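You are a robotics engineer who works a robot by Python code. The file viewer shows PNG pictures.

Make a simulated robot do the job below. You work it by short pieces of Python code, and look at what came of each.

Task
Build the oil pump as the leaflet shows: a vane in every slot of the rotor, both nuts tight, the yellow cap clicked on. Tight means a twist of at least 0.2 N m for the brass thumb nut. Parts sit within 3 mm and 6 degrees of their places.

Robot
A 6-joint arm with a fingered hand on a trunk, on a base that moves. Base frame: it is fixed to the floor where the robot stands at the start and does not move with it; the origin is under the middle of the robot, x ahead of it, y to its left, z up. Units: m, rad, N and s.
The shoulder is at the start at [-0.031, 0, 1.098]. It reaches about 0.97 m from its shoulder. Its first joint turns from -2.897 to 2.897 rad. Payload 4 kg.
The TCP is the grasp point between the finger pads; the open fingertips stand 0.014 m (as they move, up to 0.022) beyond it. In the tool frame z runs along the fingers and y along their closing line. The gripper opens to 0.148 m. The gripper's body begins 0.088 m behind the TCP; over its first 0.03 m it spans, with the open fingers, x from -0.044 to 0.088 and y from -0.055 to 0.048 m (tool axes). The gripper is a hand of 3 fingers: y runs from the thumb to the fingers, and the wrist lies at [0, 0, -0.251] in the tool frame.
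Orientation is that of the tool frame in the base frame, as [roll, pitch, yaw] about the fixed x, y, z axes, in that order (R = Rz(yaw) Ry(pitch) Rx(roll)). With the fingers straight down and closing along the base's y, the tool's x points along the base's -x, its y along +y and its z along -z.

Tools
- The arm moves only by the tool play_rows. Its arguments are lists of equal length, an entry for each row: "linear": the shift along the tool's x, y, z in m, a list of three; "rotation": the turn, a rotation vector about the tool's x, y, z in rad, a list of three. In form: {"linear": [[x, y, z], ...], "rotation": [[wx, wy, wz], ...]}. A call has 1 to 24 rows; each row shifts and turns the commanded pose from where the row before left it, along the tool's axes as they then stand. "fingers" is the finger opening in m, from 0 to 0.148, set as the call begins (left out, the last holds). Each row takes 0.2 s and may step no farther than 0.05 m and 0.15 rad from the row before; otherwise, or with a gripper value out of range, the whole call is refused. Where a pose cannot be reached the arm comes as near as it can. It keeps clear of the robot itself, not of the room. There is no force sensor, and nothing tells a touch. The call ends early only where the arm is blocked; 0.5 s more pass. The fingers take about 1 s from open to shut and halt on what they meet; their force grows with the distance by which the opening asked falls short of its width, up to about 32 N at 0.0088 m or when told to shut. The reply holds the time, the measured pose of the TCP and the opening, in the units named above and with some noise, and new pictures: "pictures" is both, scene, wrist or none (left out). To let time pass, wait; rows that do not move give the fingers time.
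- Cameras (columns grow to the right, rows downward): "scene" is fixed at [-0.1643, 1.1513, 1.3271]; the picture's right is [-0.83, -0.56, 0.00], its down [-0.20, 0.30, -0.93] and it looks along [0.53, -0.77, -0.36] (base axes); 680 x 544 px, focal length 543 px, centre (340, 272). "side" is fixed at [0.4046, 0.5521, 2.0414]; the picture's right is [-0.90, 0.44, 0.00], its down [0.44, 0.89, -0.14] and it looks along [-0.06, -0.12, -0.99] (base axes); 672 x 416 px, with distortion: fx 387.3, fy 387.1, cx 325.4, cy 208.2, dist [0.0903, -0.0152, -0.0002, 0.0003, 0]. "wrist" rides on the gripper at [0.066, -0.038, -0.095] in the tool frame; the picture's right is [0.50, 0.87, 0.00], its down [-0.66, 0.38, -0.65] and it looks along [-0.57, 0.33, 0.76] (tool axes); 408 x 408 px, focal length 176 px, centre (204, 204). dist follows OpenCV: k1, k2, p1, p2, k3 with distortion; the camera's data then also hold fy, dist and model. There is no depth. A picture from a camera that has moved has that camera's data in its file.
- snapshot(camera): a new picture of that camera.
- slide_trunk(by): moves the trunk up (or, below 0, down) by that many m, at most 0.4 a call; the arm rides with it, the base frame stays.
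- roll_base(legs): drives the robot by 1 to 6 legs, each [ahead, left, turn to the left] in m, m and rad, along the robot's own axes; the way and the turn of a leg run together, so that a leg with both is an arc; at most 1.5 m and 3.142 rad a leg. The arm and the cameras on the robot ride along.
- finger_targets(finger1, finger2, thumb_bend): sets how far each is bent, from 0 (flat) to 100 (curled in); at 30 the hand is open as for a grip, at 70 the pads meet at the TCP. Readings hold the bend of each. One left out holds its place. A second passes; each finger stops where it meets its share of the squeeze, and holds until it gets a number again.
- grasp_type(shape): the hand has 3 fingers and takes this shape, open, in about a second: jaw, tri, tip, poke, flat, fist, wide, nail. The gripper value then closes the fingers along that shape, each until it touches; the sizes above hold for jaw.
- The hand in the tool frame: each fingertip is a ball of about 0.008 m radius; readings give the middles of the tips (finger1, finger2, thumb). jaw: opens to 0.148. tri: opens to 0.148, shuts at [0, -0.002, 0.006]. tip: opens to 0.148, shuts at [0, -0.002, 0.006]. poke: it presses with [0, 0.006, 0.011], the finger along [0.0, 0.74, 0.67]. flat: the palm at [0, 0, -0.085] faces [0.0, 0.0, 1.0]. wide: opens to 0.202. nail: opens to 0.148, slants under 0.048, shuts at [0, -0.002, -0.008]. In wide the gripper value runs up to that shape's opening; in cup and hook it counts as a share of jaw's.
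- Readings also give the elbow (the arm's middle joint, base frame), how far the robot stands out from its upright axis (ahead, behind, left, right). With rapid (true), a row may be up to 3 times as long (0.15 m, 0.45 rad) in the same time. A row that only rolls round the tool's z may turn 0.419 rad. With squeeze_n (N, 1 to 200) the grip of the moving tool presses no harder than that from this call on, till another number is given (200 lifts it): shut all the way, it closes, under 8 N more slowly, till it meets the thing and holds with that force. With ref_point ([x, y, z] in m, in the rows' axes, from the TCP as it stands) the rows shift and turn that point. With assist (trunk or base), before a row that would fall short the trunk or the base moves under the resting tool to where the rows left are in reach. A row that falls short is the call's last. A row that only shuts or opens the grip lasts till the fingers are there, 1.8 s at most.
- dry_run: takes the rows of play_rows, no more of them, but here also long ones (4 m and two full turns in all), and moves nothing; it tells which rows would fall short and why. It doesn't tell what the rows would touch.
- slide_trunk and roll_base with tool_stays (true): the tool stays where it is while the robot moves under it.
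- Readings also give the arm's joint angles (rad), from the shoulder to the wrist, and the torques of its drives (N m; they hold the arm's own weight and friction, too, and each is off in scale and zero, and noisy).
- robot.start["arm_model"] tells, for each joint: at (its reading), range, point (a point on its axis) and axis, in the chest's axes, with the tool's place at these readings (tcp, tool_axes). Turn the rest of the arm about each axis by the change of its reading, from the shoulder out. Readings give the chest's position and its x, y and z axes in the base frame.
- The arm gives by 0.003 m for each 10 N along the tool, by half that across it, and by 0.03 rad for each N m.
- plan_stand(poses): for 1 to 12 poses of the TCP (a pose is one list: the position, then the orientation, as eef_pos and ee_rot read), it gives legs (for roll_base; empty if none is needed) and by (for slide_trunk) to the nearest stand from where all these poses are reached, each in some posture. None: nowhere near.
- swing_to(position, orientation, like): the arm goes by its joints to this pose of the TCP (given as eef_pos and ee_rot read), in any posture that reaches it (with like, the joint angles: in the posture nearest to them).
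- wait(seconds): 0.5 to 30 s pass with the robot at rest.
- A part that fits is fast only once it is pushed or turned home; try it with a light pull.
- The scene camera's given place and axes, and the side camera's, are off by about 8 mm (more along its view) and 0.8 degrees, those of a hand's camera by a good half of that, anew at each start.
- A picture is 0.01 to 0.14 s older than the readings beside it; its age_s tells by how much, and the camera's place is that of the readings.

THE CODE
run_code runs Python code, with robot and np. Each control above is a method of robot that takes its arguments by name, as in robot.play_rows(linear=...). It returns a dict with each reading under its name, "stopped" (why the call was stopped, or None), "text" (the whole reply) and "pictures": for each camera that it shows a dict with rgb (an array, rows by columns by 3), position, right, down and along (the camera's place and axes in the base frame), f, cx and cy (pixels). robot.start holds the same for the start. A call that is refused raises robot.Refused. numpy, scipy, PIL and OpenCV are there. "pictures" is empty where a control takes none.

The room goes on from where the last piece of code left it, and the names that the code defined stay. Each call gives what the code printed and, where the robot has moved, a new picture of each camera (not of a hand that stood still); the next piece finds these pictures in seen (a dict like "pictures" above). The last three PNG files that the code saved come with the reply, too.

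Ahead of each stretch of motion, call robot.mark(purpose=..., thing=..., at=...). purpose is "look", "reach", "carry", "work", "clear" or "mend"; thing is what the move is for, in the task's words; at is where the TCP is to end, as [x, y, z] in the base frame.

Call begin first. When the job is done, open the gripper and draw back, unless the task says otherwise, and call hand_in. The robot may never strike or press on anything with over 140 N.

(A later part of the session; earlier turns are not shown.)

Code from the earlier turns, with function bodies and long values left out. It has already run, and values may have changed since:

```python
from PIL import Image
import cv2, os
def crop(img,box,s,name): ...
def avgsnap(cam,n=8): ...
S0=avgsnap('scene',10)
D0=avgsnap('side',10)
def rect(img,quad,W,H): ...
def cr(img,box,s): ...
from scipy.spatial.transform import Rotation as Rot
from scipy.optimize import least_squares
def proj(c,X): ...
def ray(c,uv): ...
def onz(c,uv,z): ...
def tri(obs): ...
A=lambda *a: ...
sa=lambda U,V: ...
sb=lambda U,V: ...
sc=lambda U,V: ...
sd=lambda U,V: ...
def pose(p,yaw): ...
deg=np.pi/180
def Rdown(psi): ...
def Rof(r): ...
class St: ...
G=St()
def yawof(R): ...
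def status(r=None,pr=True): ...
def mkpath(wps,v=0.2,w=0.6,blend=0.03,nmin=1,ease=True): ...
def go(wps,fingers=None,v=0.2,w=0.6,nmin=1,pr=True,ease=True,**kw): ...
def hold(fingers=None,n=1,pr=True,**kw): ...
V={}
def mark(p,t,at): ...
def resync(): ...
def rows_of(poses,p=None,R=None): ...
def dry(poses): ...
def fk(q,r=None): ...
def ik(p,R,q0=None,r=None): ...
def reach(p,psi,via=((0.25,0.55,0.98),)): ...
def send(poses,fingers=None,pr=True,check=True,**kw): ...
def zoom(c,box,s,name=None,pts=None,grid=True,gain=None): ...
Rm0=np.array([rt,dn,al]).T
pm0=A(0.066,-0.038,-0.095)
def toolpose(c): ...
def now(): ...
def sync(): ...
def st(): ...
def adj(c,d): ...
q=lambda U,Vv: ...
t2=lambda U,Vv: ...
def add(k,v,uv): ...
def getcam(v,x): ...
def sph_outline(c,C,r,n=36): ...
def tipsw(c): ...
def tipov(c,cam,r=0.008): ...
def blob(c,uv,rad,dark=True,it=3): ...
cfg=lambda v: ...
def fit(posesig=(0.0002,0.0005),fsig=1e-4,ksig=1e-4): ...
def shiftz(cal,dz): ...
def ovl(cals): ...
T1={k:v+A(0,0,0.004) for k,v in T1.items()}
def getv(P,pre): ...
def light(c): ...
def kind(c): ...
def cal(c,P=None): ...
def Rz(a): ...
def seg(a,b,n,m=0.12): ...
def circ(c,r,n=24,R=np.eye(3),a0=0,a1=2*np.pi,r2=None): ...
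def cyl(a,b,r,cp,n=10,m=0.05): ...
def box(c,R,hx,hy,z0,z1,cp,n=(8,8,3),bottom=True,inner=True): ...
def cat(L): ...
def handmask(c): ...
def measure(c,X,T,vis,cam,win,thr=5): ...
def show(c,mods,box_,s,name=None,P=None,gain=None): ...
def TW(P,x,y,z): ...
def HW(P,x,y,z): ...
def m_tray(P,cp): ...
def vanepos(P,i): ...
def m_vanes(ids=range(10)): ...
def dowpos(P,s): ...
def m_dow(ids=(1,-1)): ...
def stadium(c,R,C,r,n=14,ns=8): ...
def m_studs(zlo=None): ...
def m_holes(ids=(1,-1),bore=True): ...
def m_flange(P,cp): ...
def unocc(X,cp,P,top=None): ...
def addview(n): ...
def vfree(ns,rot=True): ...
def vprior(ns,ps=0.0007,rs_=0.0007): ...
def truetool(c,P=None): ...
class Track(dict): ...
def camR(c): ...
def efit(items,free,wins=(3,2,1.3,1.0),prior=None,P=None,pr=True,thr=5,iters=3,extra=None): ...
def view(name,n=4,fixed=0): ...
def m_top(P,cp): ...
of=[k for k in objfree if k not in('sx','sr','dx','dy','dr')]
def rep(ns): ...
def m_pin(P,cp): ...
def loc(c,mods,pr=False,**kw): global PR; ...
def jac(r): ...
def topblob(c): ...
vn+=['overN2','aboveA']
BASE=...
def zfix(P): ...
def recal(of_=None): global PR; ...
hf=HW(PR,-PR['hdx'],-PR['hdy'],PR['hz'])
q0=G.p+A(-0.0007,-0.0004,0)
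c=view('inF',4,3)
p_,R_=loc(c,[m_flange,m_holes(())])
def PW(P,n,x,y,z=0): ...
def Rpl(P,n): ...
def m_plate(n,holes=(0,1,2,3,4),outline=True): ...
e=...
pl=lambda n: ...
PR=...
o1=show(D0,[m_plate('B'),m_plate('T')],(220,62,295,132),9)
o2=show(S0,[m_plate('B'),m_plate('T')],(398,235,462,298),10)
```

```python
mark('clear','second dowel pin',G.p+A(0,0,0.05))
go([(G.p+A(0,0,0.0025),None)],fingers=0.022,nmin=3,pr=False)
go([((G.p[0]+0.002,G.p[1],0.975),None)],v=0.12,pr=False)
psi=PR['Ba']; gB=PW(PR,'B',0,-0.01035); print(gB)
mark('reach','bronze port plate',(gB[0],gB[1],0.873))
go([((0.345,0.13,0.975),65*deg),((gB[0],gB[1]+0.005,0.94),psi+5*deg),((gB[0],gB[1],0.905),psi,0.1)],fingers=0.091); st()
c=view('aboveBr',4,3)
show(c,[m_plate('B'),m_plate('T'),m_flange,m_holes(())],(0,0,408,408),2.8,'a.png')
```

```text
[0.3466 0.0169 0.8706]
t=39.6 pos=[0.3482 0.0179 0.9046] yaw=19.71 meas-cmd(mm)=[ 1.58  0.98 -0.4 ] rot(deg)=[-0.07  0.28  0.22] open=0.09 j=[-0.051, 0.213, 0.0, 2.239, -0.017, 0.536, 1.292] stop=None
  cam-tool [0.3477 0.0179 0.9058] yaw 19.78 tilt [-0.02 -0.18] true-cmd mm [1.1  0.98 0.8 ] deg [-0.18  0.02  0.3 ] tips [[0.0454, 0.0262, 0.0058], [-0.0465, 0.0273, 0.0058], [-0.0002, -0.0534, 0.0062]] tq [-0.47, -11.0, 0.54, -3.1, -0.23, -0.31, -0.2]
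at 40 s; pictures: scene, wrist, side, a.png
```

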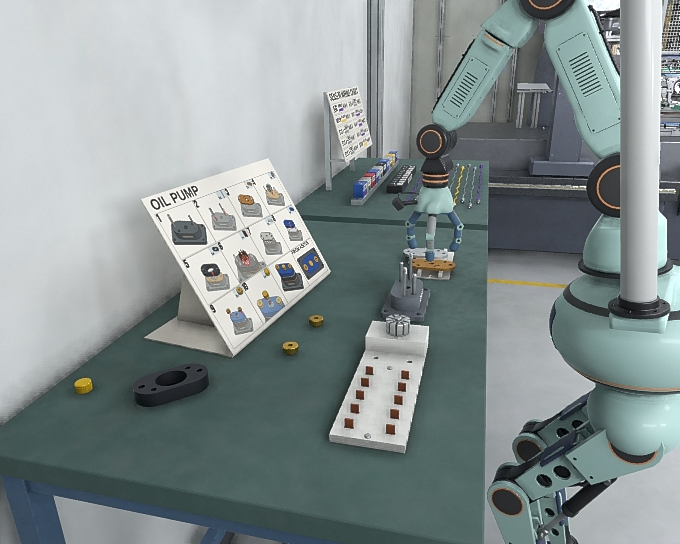

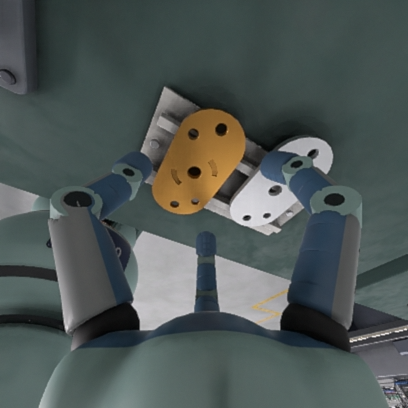

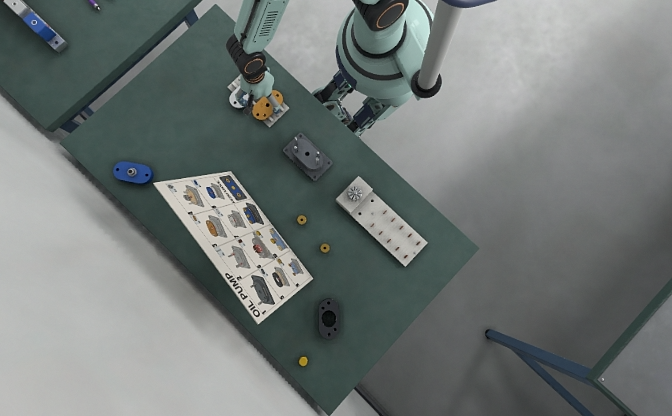

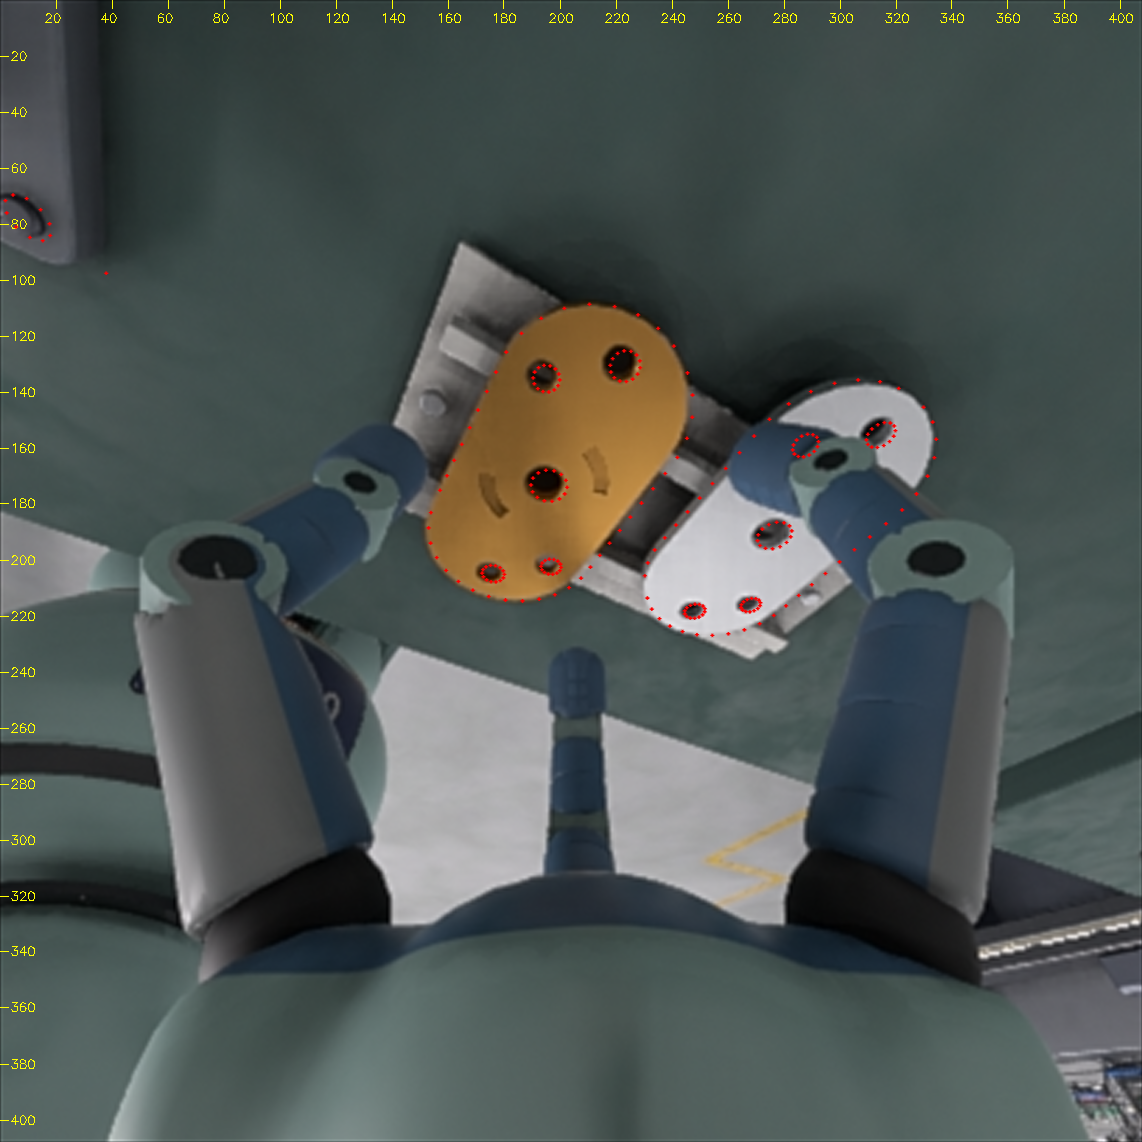

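```python
def handmask(c):
    if 'mask' in c: return c['mask']
    im=c['rgb'];hsv=cv2.cvtColor(im,cv2.COLOR_RGB2HSV).astype(int);H,S_,V_=hsv[...,0],hsv[...,1],hsv[...,2]
    blue=(H>98)&(H<111)&(S_>80)&(V_>35); mint=(H>68)&(H<95)&(S_>22)&(V_>108)
    m=cv2.morphologyEx((blue|mint).astype(np.uint8),cv2.MORPH_OPEN,np.ones((3,3),np.uint8))
    if kind(c)=='w':
        m[310:]=1
        # knuckle discs and grey backs of the two near fingers, from their readings
        tp=np.array(c['r']['fingertips']) if 'r' in c else None
        if tp is not None:
            cam=adj(dict(position=pm0,right=Rm0[:,0],down=Rm0[:,1],along=Rm0[:,2],f=175.8,cx=204,cy=204),getv(PR,'w'))
            for t_,a,th in((tp[0],30*deg,0),(tp[2],-90*deg,1)):
                for C_,r_ in fingerballs(t_,a,th)[2:]:
                    cv2.fillConvexPoly(m,proj(cam,sph_outline(cam,C_,r_,16)).round().astype(np.int32),1)
    c['mask']=cv2.dilate(m,np.ones((5,5),np.uint8)).astype(bool); return c['mask']
def fingerballs(tip,a,th):
    er=A(np.cos(a),np.sin(a),0);r=np.hypot(tip[0],tip[1])
    rd=np.interp(r,[0.009,0.028,0.053,0.082],[0.021,0.0374,0.058,0.079] if th else [0.025,0.0437,0.0625,0.0785]);zd=np.interp(r,[0.009,0.028,0.082],[-0.013,-0.014,-0.016] if th else [-0.009,-0.010,-0.016])
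    rm=np.interp(r,[0.009,0.028,0.053,0.082],[0.040,0.0561,0.068,0.069] if th else [0.040,0.055,0.066,0.067]);zm=np.interp(r,[0.009,0.028,0.053,0.082],[-0.040,-0.042,-0.046,-0.048])
    K=[(er*(r+0.001)+A(0,0,tip[2]),0.009),(er*rd+A(0,0,zd),0.0095),(er*rm+A(0,0,zm),0.0115),(er*0.04+A(0,0,-0.088),0.011)];o=[]
    for (p1,r1),(p2,r2) in zip(K[:-1],K[1:]):
        for s in np.linspace(0,1,7): o.append((p1+(p2-p1)*s,r1+(r2-r1)*s))
    return o
for c_ in V.values(): c_.pop('mask',None)
vn+=['overF','inF','aboveBr']
BASE+=[(V['overF'],m) for m in(m_flange,m_holes((-1,)))]+[(V['inF'],m) for m in(m_flange,m_holes(()))]+[(c_,m_plate(n)) for n in 'BT' for c_ in (D0,S0,V['overN'],V['overN2'],V['inF'],V['overF'],V['aboveBr'])]
of2=of+pl('B')+pl('T')
recal(of2)
o=np.hstack([np.where(V[n]['mask'][...,None],V[n]['rgb']//2+np.uint8([100,0,0]),V[n]['rgb']) for n in('aboveBr','inF','aboveA')]);Image.fromarray(o).save('b.png')
show(V['aboveBr'],[m_plate('B'),m_plate('T')],(135,95,345,240),6,'a.png')
```

```text
tx=0.24045(0.28) ty=0.37894(0.28) tyaw=1.90881(0.83) tz=0.86288(0.28) tL=0.29091(0.26) tW=0.05021(0.05) bz=0.88874(0.25) z0=0.85049(0.29) vx0=0.13449(0.16) vp=0.03409(0.04) vy=0.02803(0.04) vw=0.00560(0.03) vt=0.00130(0.03) vz=0.87561(0.26) hx=0.30292(0.27) hy=0.23119(0.28) hyaw=1.90913(1.01) hz=0.89000(0.26) hf=0.86297(0.27) hdx=0.02999(0.05) hdy=0.01708(0.05) hdr=0.00393(0.05) hbr=0.00608(0.04) fx=0.07185(0.09) fy=0.04167(0.06) box=0.06197(0.08) boy=0.03205(0.06) bor=0.00455(0.03) Bx=0.34281(0.34) By=0.02770(0.35) Bz=0.87063(0.31) Ba=0.33942(1.55) BC=0.02667(0.12) BR=0.02928(0.08) Bt=0.00533(0.15) Br0=0.00607(0.07) Br1=0.00434(0.05) Br2=0.00388(0.05) Tx=0.39012(0.39) Ty=-0.03922(0.40) Tz=0.87042(0.33) Ta=0.34692(1.74) TC=0.02676(0.16) TR=0.02949(0.13) Tt=0.00598(0.13) Tr0=0.00605(0.08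) Tr1=0.00429(0.06) Tr2=0.00384(0.07) w0=-0.00199(0.27) w1=-0.00231(0.22) w2=-0.01502(0.20) w3=0.00238(0.51) w4=0.00123(0.62) w5=0.00170(0.66) s0=-0.00552(0.90) s1=0.00365(0.62) s2=0.00793(0.92) s3=-0.00109(0.60) s4=0.00167(0.83) s5=0.01834(1.08) d0=-0.00102(2.39) d1=-0.00207(2.28) d2=-0.00579(0.94) d3=0.00133(1.87) d4=0.00343(1.93) d5=0.00453(0.88)
rms [(41, 0.17), (30, 0.15), (78, 0.22), (56, 0.2), (94, 0.16), (79, 0.17), (97, 0.07), (99, 0.13), (76, 0.21), (73, 0.12), (134, 0.29), (110, 0.16), (50, 0.37), (42, 0.29), (133, 0.17), (52, 0.16), (67, 0.32), (52, 0.2), (16, 0.26), (52, 0.25), (18, 0.38), (25, 0.31), (36, 0.14), (44, 0.22), (25, 0.08), (39, 0.22), (23, 0.1), (52, 0.14), (55, 0.58), (34, 0.18), (16, 0.21), (78, 0.21), (36, 0.22), (64, 0.23), (17, 0.27), (114, 0.32), (114, 0.44), (107, 0.29), (106, 0.28), (49, 0.28), (44, 0.27), (112, 0.43), (113, 0.3), (108, 0.49), (84, 0.17), (69, 0.18), (65, 0.19), (65, 0.32), (83, 0.24)]
start [-0.0598  0.6886  0.9887] cam [ 0.41  0.26 -0.37] eef [ 0.01 -0.76 -1.68] cmd  tilt [-0.01  0.02] yaw 179.98
tray1 [0.0114 0.6199 0.985 ] cam [-0.77 -0.19  0.2 ] eef [-0.28  1.91 -1.11] cmd  tilt [ 0.31 -0.1 ] yaw 173.26
tray2 [0.141  0.5385 0.9746] cam [ 0.28 -0.03  0.61] eef [-0.18 -0.51 -0.04] cmd  tilt [-0.3   0.09] yaw 161.91
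aboveB [0.1861 0.4446 0.9683] cam [ 0.48  0.26 -0.03] eef [ 0.56  1.16 -0.51] cmd [ 0.46  0.46 -0.31] tilt [-0.09  0.08] yaw 150.0
atB [0.1859 0.4467 0.922 ] cam [-0.71 -0.36  0.35] eef [0.13 1.28 0.53] cmd [ 0.91  0.88 -0.97] tilt [-0.05  0.04] yaw 150.05
overN [0.2764 0.2521 0.9784] cam [-0.07  0.77  0.25] eef [-1.59  0.53 -0.04] cmd [ 0.17  1.14 -0.44] tilt [-0.09  0.1 ] yaw 150.06
overN2 [0.2772 0.2548 0.9586] cam [-0.09 -0.91 -0.12] eef [ 0.06  0.73 -1.49] cmd [-0.53  0.8  -0.09] tilt [0.04 0.06] yaw 150.03
aboveA [0.2382 0.4665 0.9652] cam [ 0.63 -0.04 -0.5 ] eef [-0.26 -0.15 -0.4 ] cmd [ 0.6 -0.  -0.2] tilt [ 0.21 -0.24] yaw 90.14
overF [0.3293 0.2091 0.9723] cam [-0.31  0.31  0.14] eef [-1.15  1.56  0.26] cmd [-0.06 -0.66 -0.34] tilt [ 0.16 -0.08] yaw 90.25
inF [0.3291 0.2085 0.9277] cam [ 0.31 -0.39 -0.53] eef [-0.47  1.39  0.98] cmd [-0.69 -0.54 -3.02] tilt [ 0.24 -0.02] yaw 90.26
aboveBr [0.3479 0.0176 0.9058] cam [-0.14  0.27 -0.01] eef [ 0.34  0.26 -1.21] cmd [-1.24 -0.71 -0.81] tilt [-0.03 -0.18] yaw 19.78
at 40 s; pictures: b.png, a.png
```

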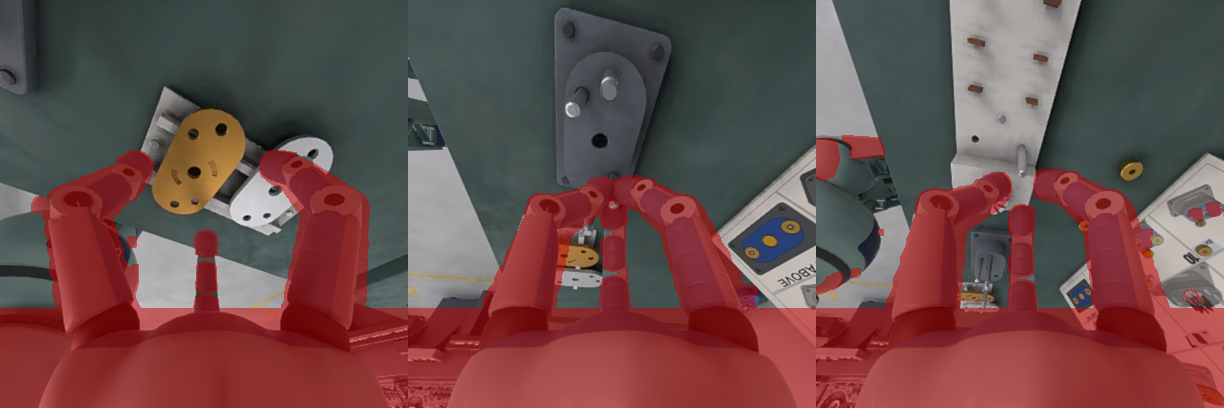

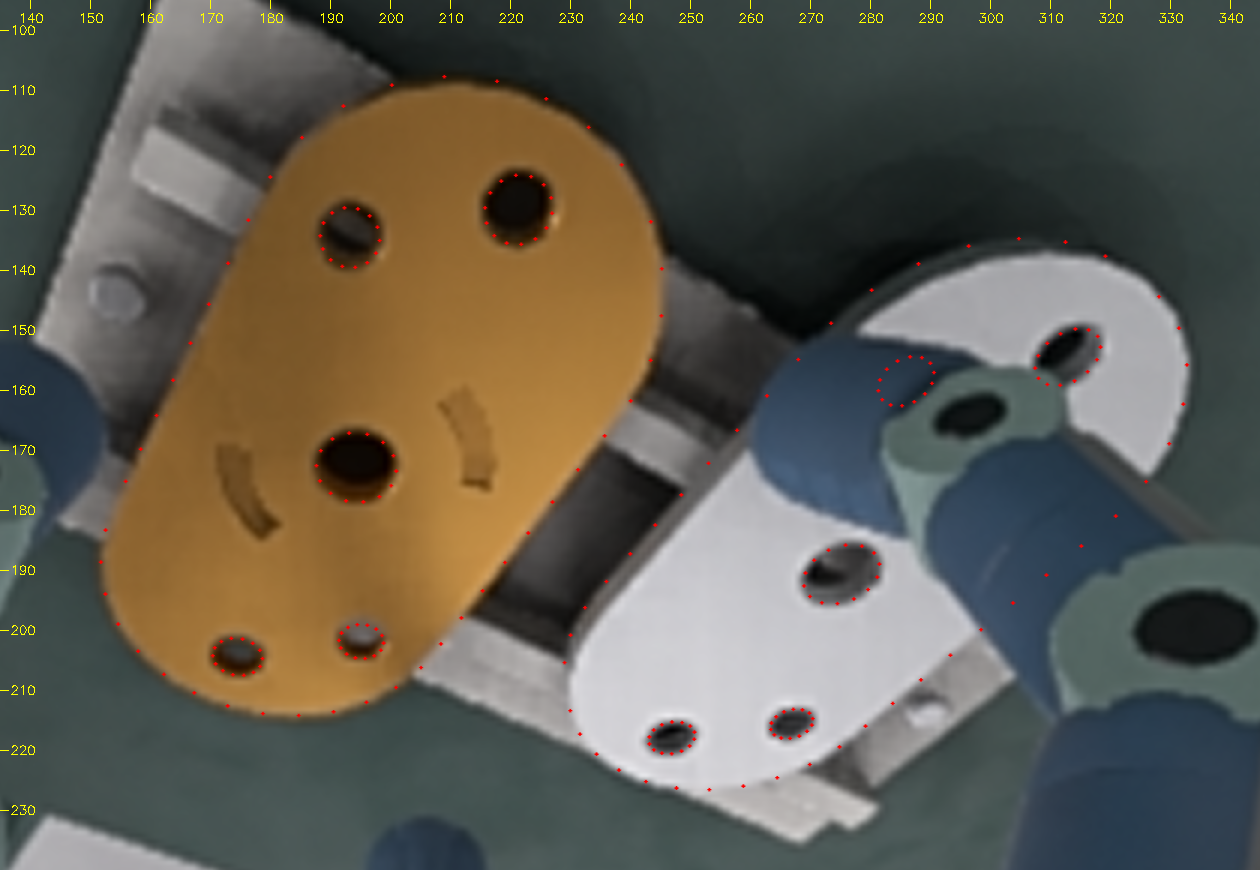

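```python
def tsync(c): G.p,G.R=truetool(c)
tsync(V['aboveBr'])
from scipy.optimize import brentq
def gripd(C,R): 
    d=brentq(lambda d:np.hypot(0.866*(R+0.008+d)-C,0.5*(R+0.008+d)+d)-R-0.008,0,0.02); return d,R+0.008+d
d,r_=gripd(PR['BC'],PR['BR']); print(d,r_)
gB=PW(PR,'B',0,-d)
go([((gB[0],gB[1],0.89),PR['Ba']),((gB[0],gB[1],0.8733),PR['Ba'],0.05)],v=0.07); st()
c=view('atBr',4,3); loc(c,[m_plate('B'),m_plate('T')])
show(c,[m_plate('B'),m_plate('T')],(90,110,370,280),4.5,'a.png')
zoom(c['S'],(398,225,468,290),12,'b.png')
```

```text
0.010427972353903093 0.04771175021583897
t=40.9 pos=[0.3459 0.02   0.8734] yaw=19.25 meas-cmd(mm)=[-0.39  2.13  0.1 ] rot(deg)=[-0.14  0.13 -0.2 ] open=0.09 j=[-0.051, 0.291, 0.0, 2.255, -0.023, 0.443, 1.306] stop=None
  cam-tool [0.3458 0.0172 0.8735] yaw 19.25 tilt [-0.16 -0.09] true-cmd mm [-0.44 -0.65  0.23] deg [-0.09  0.16 -0.2 ] tips [[0.0454, 0.0262, 0.0058], [-0.0465, 0.0273, 0.0058], [-0.0002, -0.0534, 0.0062]] tq [-0.63, -12.68, 0.46, -2.93, -0.16, -0.34, -0.12]
atBr [0.3468 0.0179 0.8733] cam [-0.99 -0.72  0.18] eef [-0.94  2.06  0.05] cmd [-0.55 -0.07 -0.05] tilt [-0.16 -0.09] yaw 19.27
at 41 s; pictures: scene, wrist, side, a.png, b.png
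```

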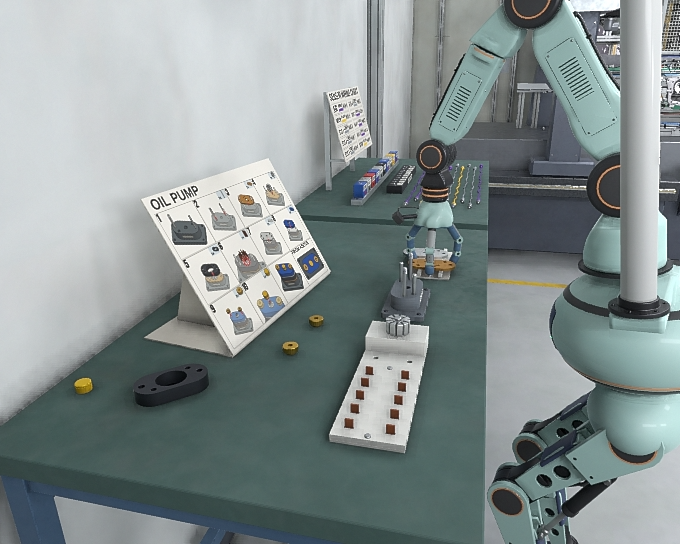

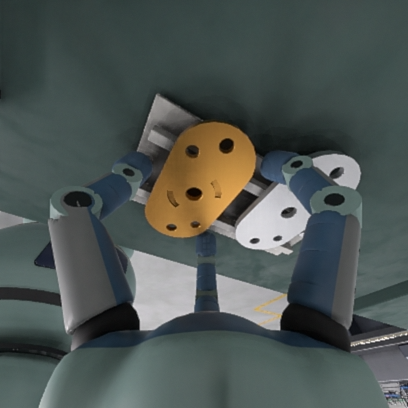

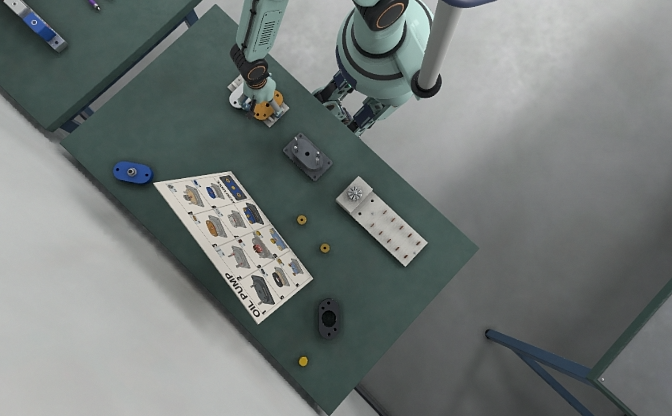

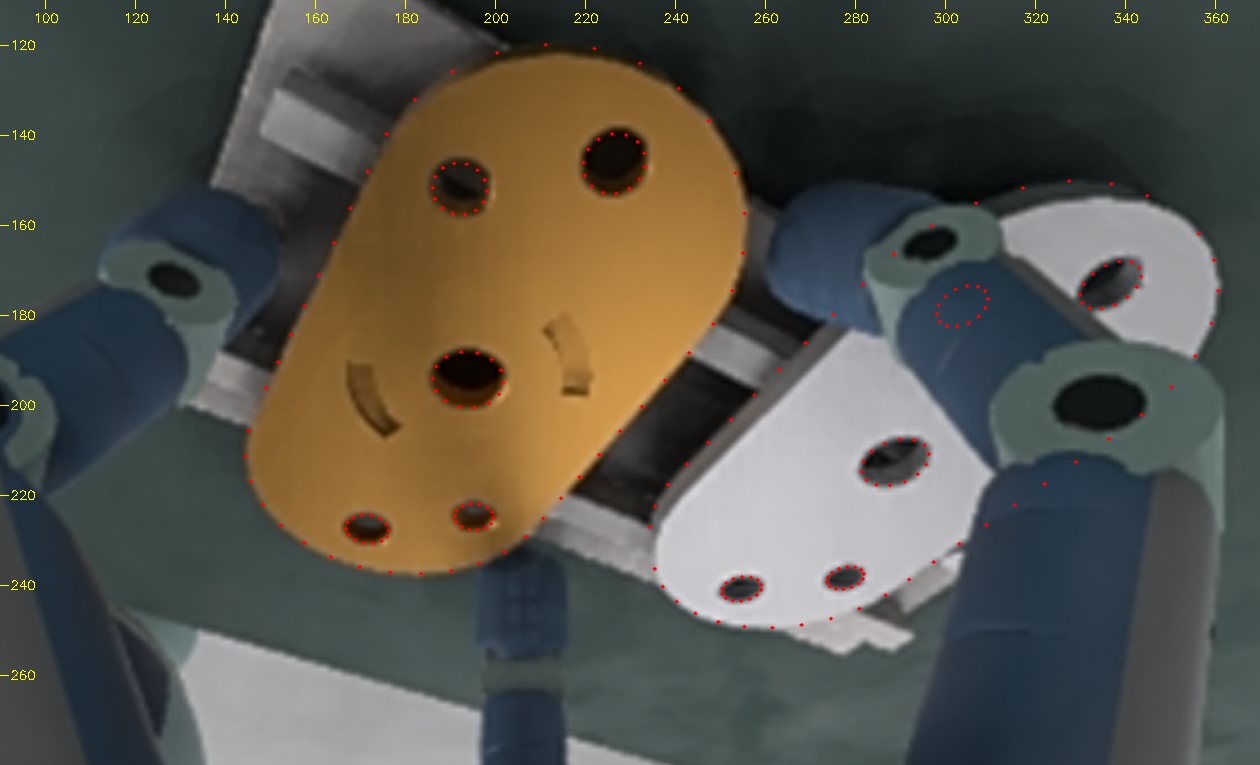

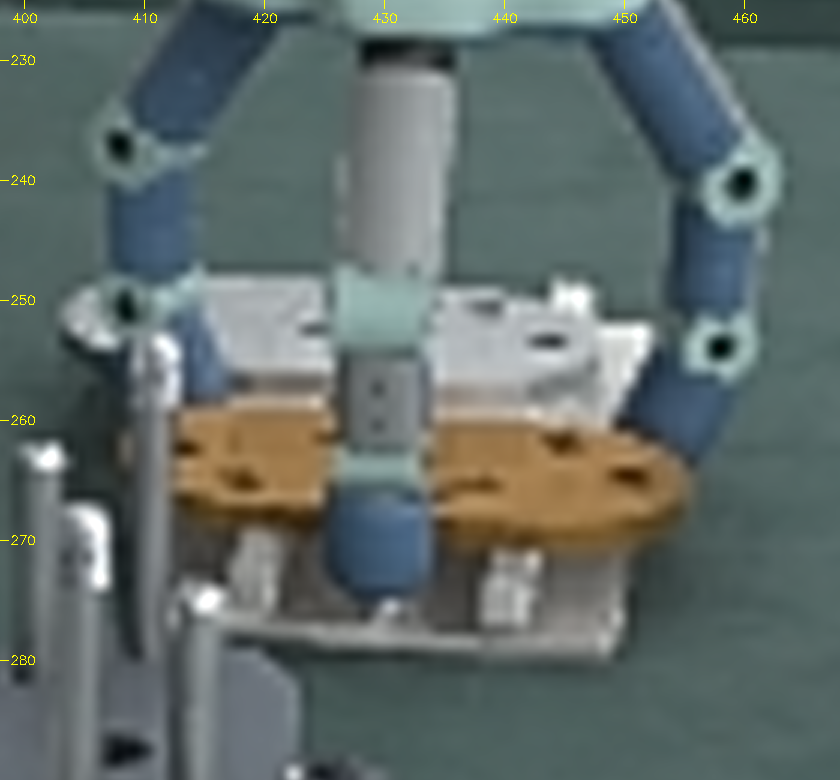

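```python
hold(fingers=0.0,squeeze_n=20); st()
mark('carry','bronze port plate',HW(PR,0,-d,0.898))
go([(G.p+A(0,0,0.02),None)],v=0.06); st()
c=view('liftBr',4,3); p_,R_=loc(c,[m_plate('T')])
PR['Bz']+=0.02; PR['Brx']=PR['Bry']=0
P2=efit([(c,m_plate('B'))],['Bx','By','Bz','Ba','Brx','Bry'],wins=(4,2.5,1.5,1))
show(c,[m_plate('B'),m_plate('T')],(90,110,370,280),4.5,'a.png',P=P2)
show(c['S'],[m_plate('B')],(398,215,468,290),11,'b.png',P=P2)
```

```text
t=42.6 pos=[0.3453 0.0178 0.8728] yaw=19.25 meas-cmd(mm)=[-0.99 -0.07 -0.5 ] rot(deg)=[-0.25  0.09 -0.2 ] open=0.0685 j=[-0.052, 0.29, 0.0, 2.255, -0.031, 0.445, 1.314] stop=None
  cam-tool [0.3457 0.017  0.8738] yaw 19.21 tilt [-0.16 -0.34] true-cmd mm [-0.58 -0.83  0.48] deg [-0.34  0.16 -0.24] tips [[0.0319, 0.0226, 0.0048], [-0.0308, 0.0212, 0.0048], [0.0002, -0.0453, 0.0058]] tq [-1.37, -12.42, 0.66, -3.23, -0.03, -0.66, -0.15]
t=43.5 pos=[0.3461 0.0175 0.8934] yaw=19.25 meas-cmd(mm)=[-0.19 -0.37  0.1 ] rot(deg)=[-0.12  0.08 -0.2 ] open=0.0689 j=[-0.052, 0.239, 0.0, 2.25, -0.023, 0.497, 1.306] stop=None
  cam-tool [0.3461 0.0183 0.8931] yaw 19.22 tilt [-0.01 -0.09] true-cmd mm [-0.21  0.48 -0.21] deg [-0.09  0.01 -0.23] tips [[0.0307, 0.0199, 0.0045], [-0.0276, 0.0187, 0.0038], [-0.0008, -0.0479, 0.0062]] tq [-0.77, -12.45, 0.68, -3.99, -0.19, -0.19, -0.14]
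liftBr [0.3471 0.0179 0.8939] cam [-1.04  0.49 -0.77] eef [-1.02 -0.35 -0.47] cmd [-0.83  0.01 -0.57] tilt [ 0.  -0.1] yaw 19.23
Bx=0.34118(0.15) By=0.02714(0.16) Bz=0.89040(0.30) Ba=0.36531(3.55) Brx=0.02489(8.85) Bry=-0.00910(6.39)
rms [(46, 0.54)]
at 44 s; pictures: scene, wrist, side, a.png, b.png
```

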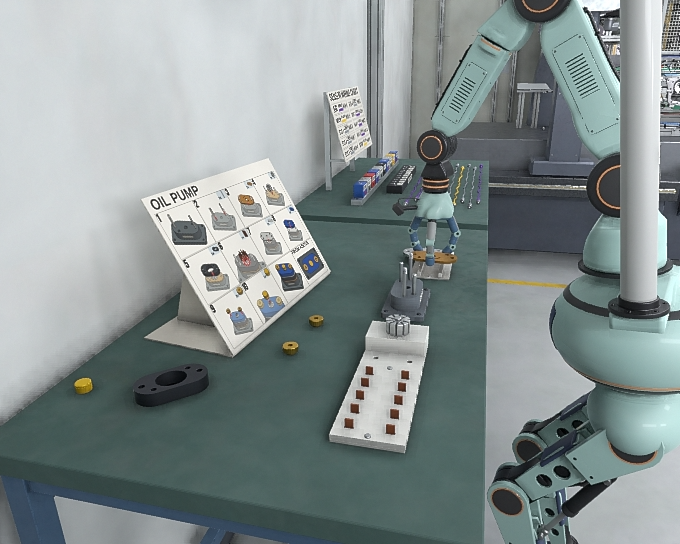

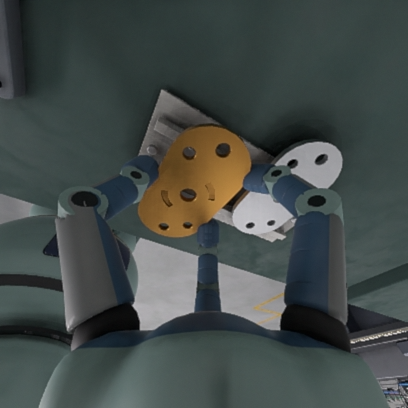

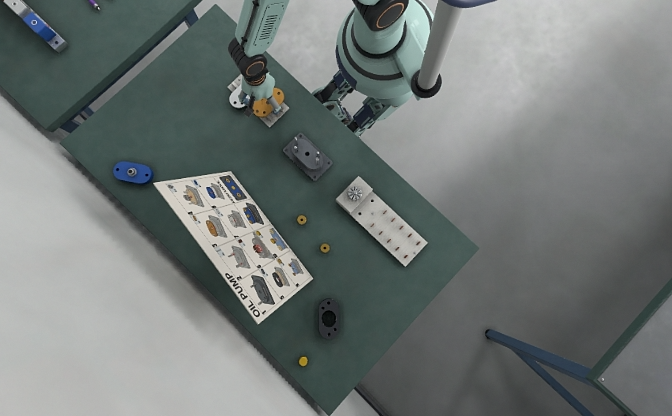

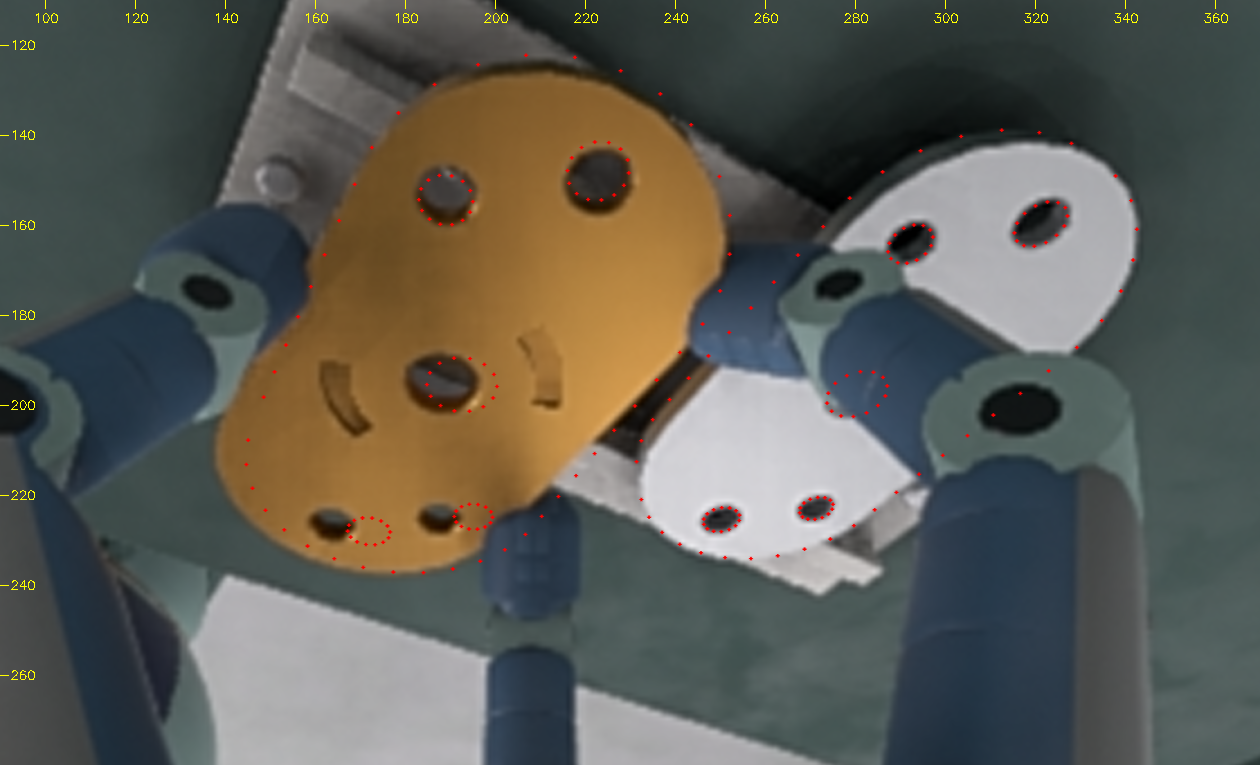

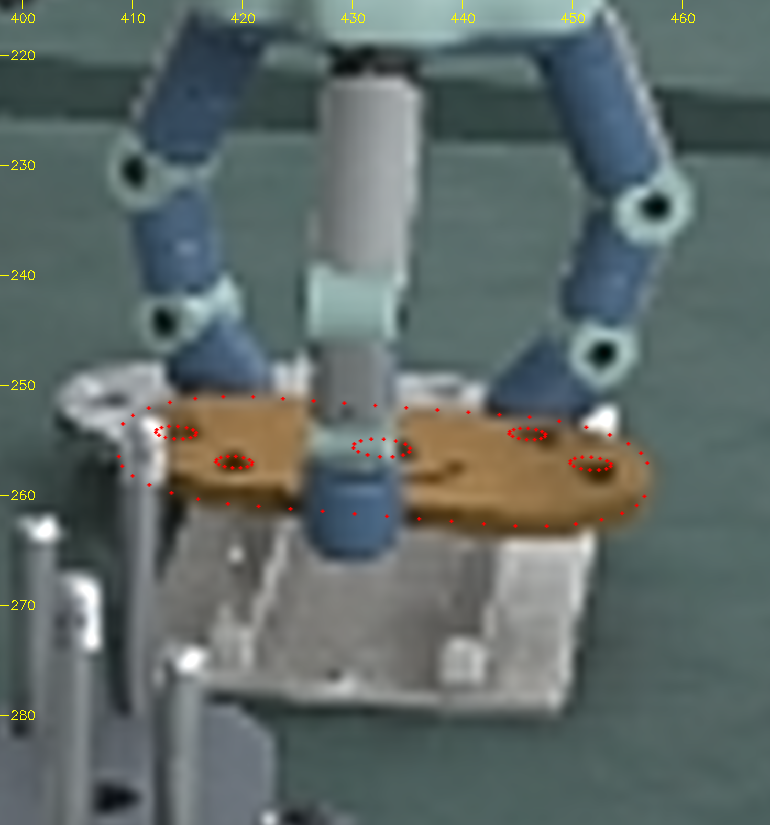

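```python
def holes_xy(P): return [(0,0),(0.044,0),(-0.044,0),(P['hdx'],P['hdy']),(-P['hdx'],-P['hdy'])]
def platepts(c,n,obs,P=None):
    """rough pose from hole centres: obs = {hole index: uv}"""
    P=dict(P or PR);cam=cal(c,P);ks=[n+k for k in('x','y','z','a','rx','ry')]
    for k in ks: P.setdefault(k,0.0)
    def f(x):
        P.update(zip(ks,x));return np.r_[np.concatenate([proj(cam,PW(P,n,*holes_xy(P)[i]))[0]-uv for i,uv in obs.items()]),x[4:]/0.05]
    s=least_squares(f,[P[k] for k in ks]);f(s.x);return P
z=lambda U,Vv:A(90+U/4.5,110+Vv/4.5)
P2=platepts(c,'B',{0:z(442,382),1:z(599,181),2:z(332,523),3:z(446,194),4:z(437,517)})
p6=lambda n:[n+k for k in('x','y','z','a','rx','ry')]
P2=efit([(c,m_plate('B')),(c['S'],m_plate('B'),0.5),(c['D'],m_plate('B'),0.5)],p6('B'),wins=(2,1.5,1),P=P2)
def inhand(c,P,n):
    p_,R_=truetool(c,P);t=R_.T@(PW(P,n,0,0)-p_);Rr=R_.T@Rpl(P,n)
    print('in hand mm',(t*1000).round(2),'rot deg',(Rot.from_matrix(Rr@np.diag([1,-1,-1])).as_rotvec()/deg).round(2));return t,Rr
inhand(c,P2,'B')
show(c,[m_plate('B')],(110,110,310,260),6,'a.png',P=P2)
G.r=robot.wait(seconds=0.5); c2=view('liftBr2',4); print(G.r['fingertips'],G.r['bend'],np.abs(c2['f32']-c['f32'])[120:240,130:260].mean())
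for i in range(6): P2[f'liftBr2_{i}']=0
P2=efit([(c2,m_plate('T'))],vfree(['liftBr2']),prior=vprior(['liftBr2'],0.0006,0.0005),P=P2,pr=False)
P2=efit([(c2,m_plate('B'))],p6('B'),wins=(2,1.5,1),P=P2); inhand(c2,P2,'B')
```

```text
Bx=0.33906(0.08) By=0.02979(0.08) Bz=0.89062(0.16) Ba=0.26163(1.69) Brx=-0.02940(4.74) Bry=-0.01256(3.00)
rms [(98, 0.49), (88, 0.37), (86, 0.42)]
in hand mm [ -3.68 -13.93   3.23] rot deg [-1.73  0.22  4.24]
[[0.032, 0.0193, 0.0055], [-0.028, 0.0172, 0.004], [-0.0008, -0.0479, 0.0062]] [55.0, 57.0, 48.0] 3.305357905982906
Bx=0.33881(0.10) By=0.03023(0.10) Bz=0.88995(0.21) Ba=0.26314(1.54) Brx=-0.03316(5.21) Bry=-0.00659(3.22)
rms [(94, 0.4)]
in hand mm [ -3.66 -14.43   3.59] rot deg [-1.84 -0.11  4.17]
at 44 s; pictures: scene, wrist, side, a.png
```

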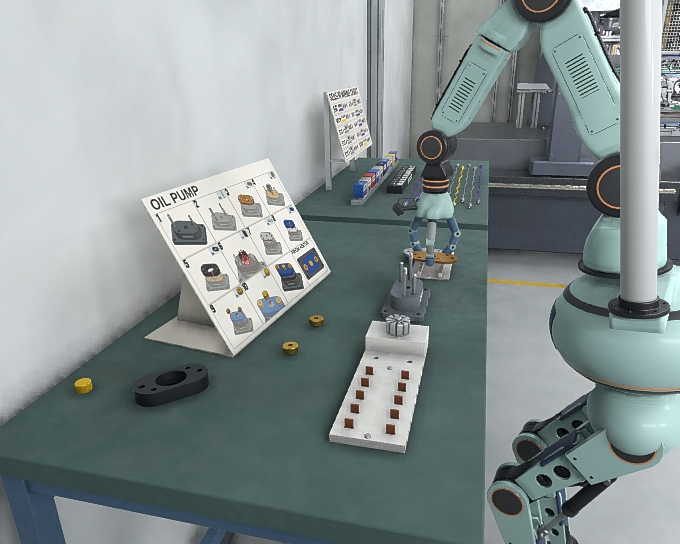

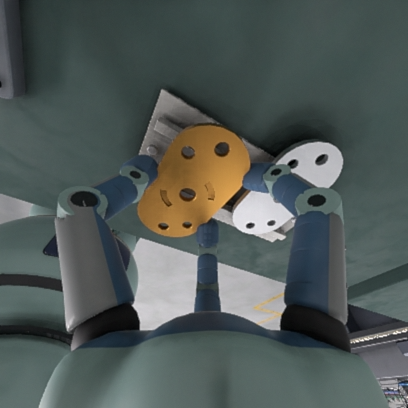

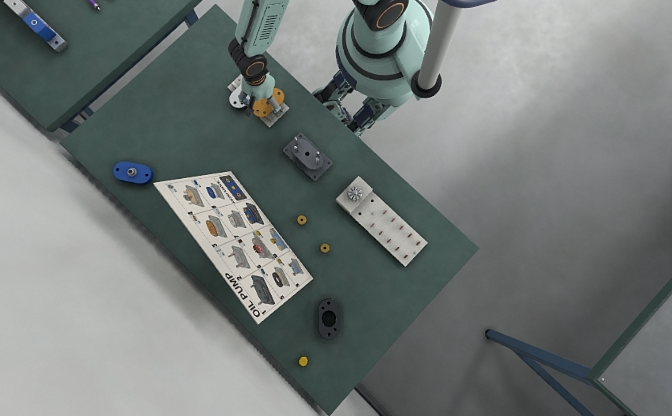

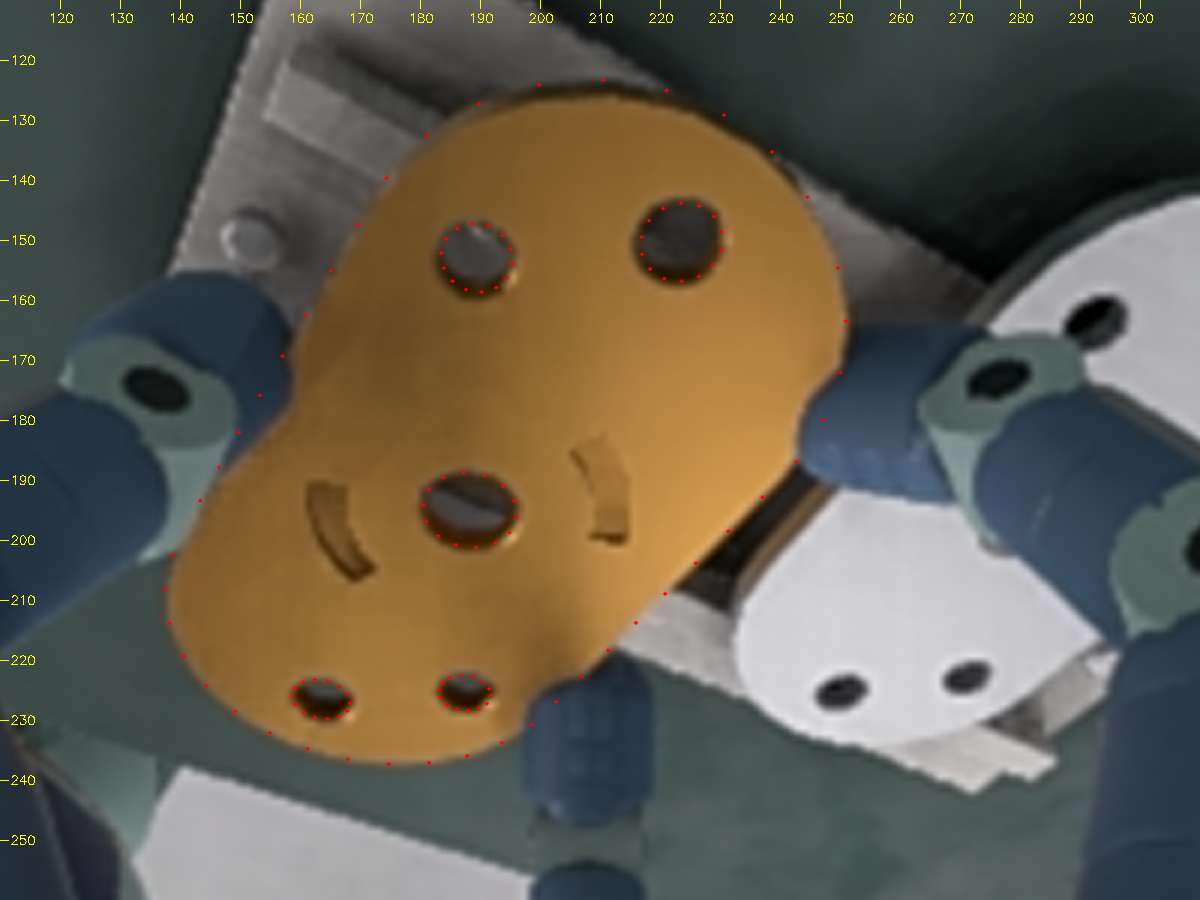

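```python
PR=P2
tB,RB=inhand(c2,PR,'B')
def toolfor(pc,yaw,t,Rr):
    R=Rz(yaw)@Rr.T; return np.array(pc)-R@t,R
pt,Rt=toolfor(HW(PR,0,0,0.968),PR['hyaw'],tB,RB); print(pt,yawof(Rt)/deg)
go([((G.p[0],G.p[1]+0.01,0.96),None),((0.335,0.10,0.985),55*deg),(pt+A(0.005,-0.02,0.012),Rt),(pt,Rt,0.08)],squeeze_n=10,w=0.7); st(); print(G.r['bend'])
c=view('overH1',4,4); p_,R_=loc(c,[m_flange])
def setplate(c,n,t,Rr):
    p_,R_=truetool(c);pc=p_+R_@t;Rp=R_@Rr;a=yawof(Rp);rv=Rot.from_matrix(Rp@Rz(a).T).as_rotvec()
    PR.update({n+'x':pc[0],n+'y':pc[1],n+'z':pc[2],n+'a':a,n+'rx':rv[0],n+'ry':rv[1]})
setplate(c,'B',tB,RB)
show(c,[m_plate('B'),m_flange,m_studs()],(100,70,310,260),5.5,'a.png')
show(c['S'],[m_plate('B'),m_studs()],(370,215,445,315),9,'b.png')
```

```text
in hand mm [ -3.66 -14.43   3.59] rot deg [-1.84 -0.11  4.17]
[0.3148 0.2403 0.9711] 113.55137562012621
t=47.8 pos=[0.3142 0.241  0.972 ] yaw=113.33 meas-cmd(mm)=[-0.6   0.66  0.86] rot(deg)=[ 0.38 -0.04 -0.22] open=0.0713 j=[-0.634, 0.202, 0.0, 2.03, -0.106, 0.813, 0.293] stop=None
  cam-tool [0.3153 0.2402 0.9721] yaw 113.44 tilt [-1.68 -0.26] true-cmd mm [ 0.52 -0.11  0.93] deg [ 0.3  -0.08 -0.11] tips [[0.0335, 0.0204, 0.005], [-0.0338, 0.0179, 0.0058], [-0.0008, -0.0479, 0.0062]] tq [-0.89, -13.53, 0.72, -5.07, -0.03, -0.25, -0.2]
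[54.0, 54.0, 48.0]
overH1 [0.3152 0.24   0.9715] cam [0.08 0.28 0.53] eef [-1.04  1.05  0.47] cmd [-0.44  0.39 -0.4 ] tilt [-1.68 -0.27] yaw 113.44
at 48 s; pictures: scene, wrist, side, a.png, b.png
```

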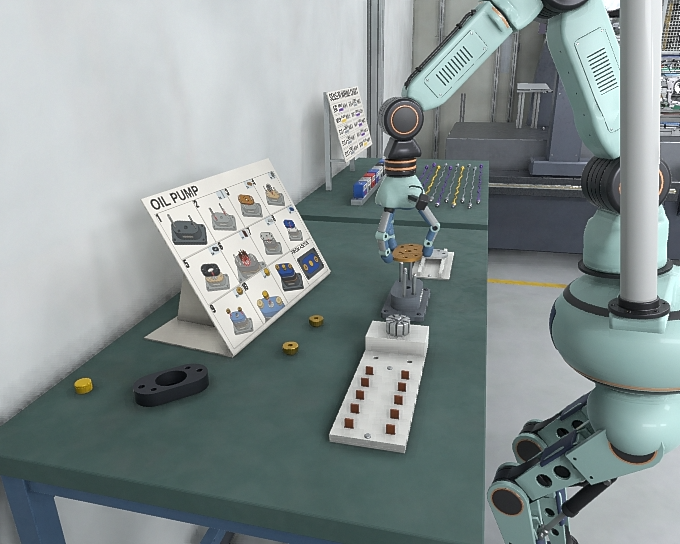

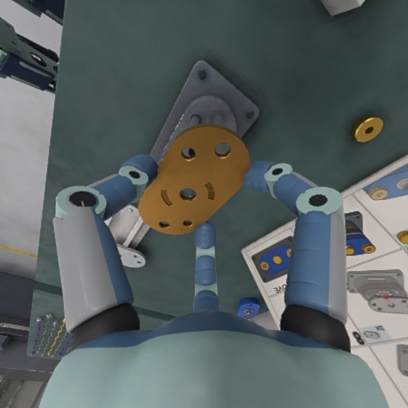

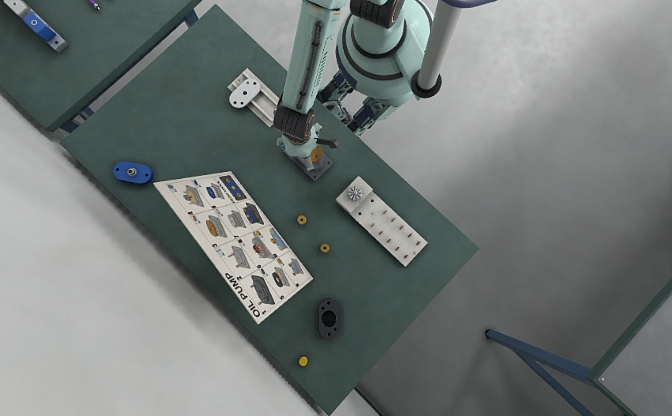

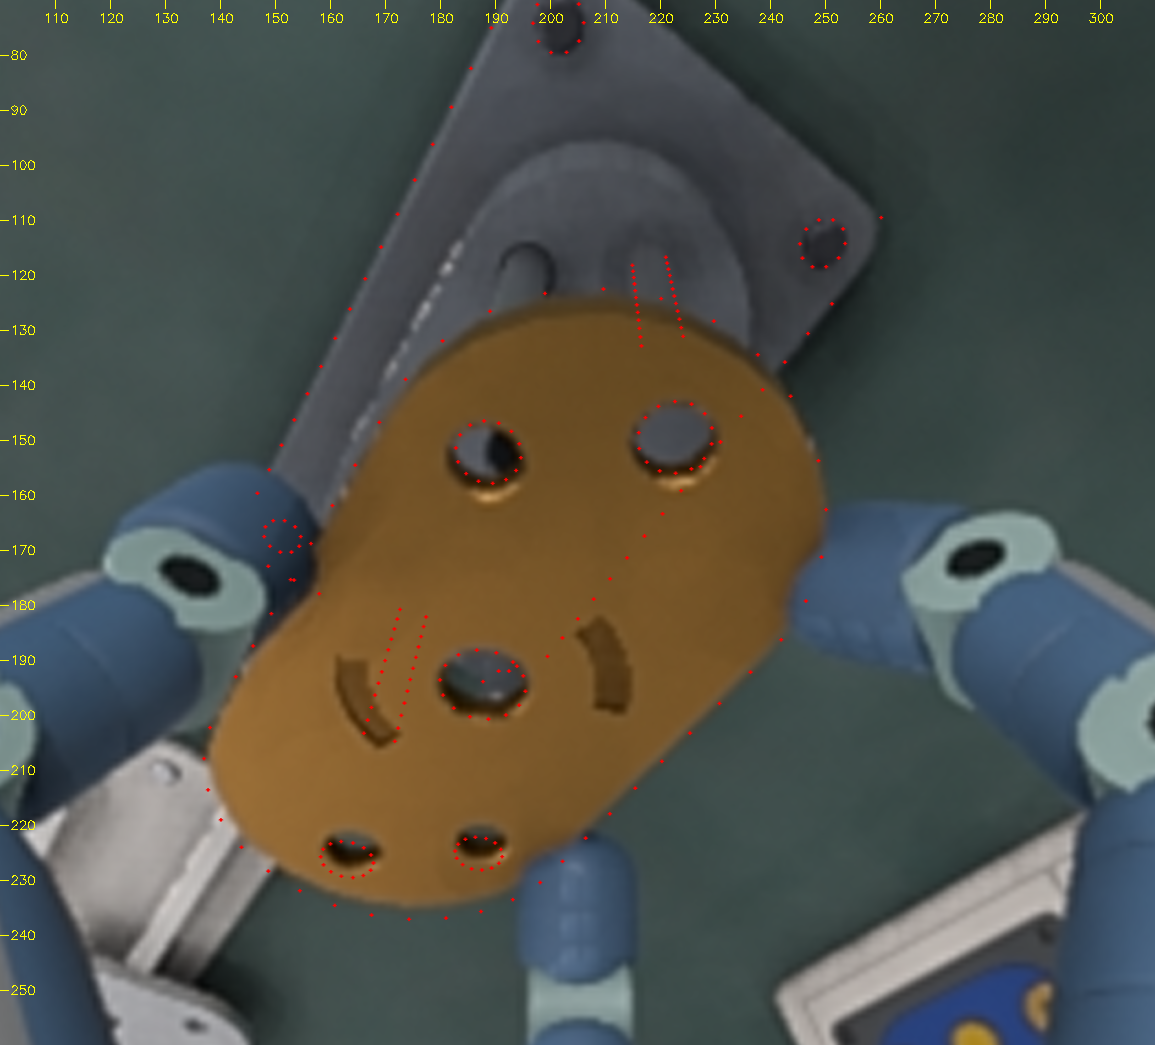

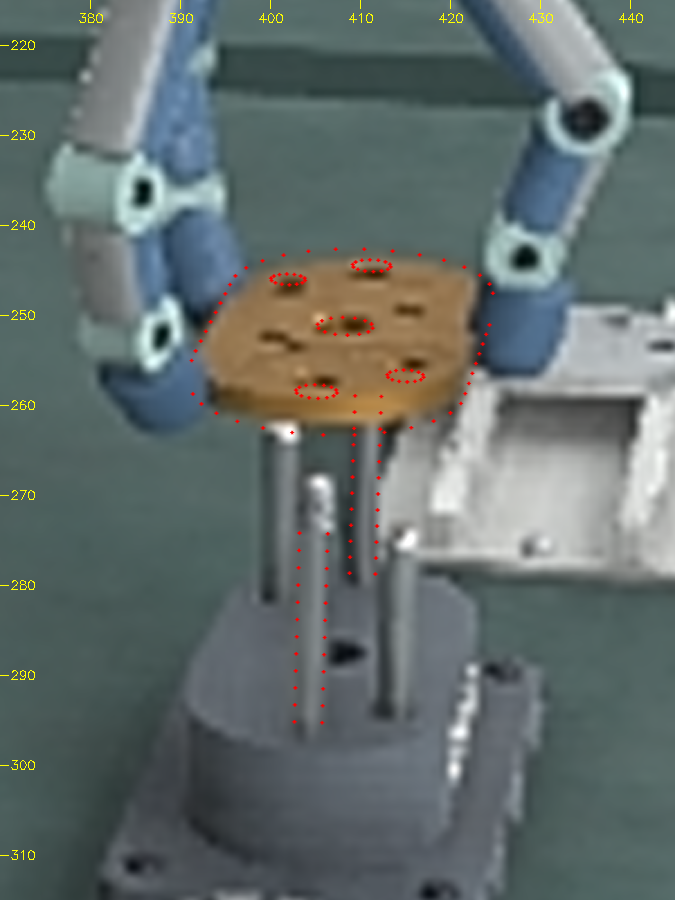

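```python
def m_plateD(n):
    base=m_plate(n)
    return base
PR=efit([(c,m_plate('B')),(c['S'],m_plate('B'),0.7),(c['D'],m_plate('B'),0.3)],p6('B')+['Bt','Br0','Br1','Br2','BR','BC'],wins=(2.5,1.5,1,1))
tB,RB=inhand(c,PR,'B')
def relH(P,n):
    R=Rz(P['hyaw']);t=R.T@(PW(P,n,0,0)-HW(P,0,0,0));rv=Rot.from_matrix(R.T@Rpl(P,n)).as_rotvec()/deg
    print('rel. housing mm',(t*1000).round(2),'deg',rv.round(2))
relH(PR,'B')
show(c,[m_plate('B')],(125,110,265,245),7.5,'a.png')
show(c['S'],[m_plate('B'),m_studs()],(380,232,435,285),15,'b.png')
```

```text
Bx=0.30348(0.09) By=0.23094(0.10) Bz=0.96801(0.18) Ba=1.91206(1.56) Brx=0.03402(3.01) Bry=0.05037(4.65) Bt=0.00512(0.35) Br0=0.00628(0.09) Br1=0.00445(0.07) Br2=0.00402(0.06) BR=0.02909(0.12) BC=0.02663(0.19)
rms [(100, 0.31), (92, 0.43), (59, 0.46)]
in hand mm [ -3.62 -14.27   3.91] rot deg [0.31 2.5  3.86]
rel. housing mm [ -0.42  -0.44 968.01] deg [ 2.07 -2.8   0.17]
at 48 s; pictures: a.png, b.png
```

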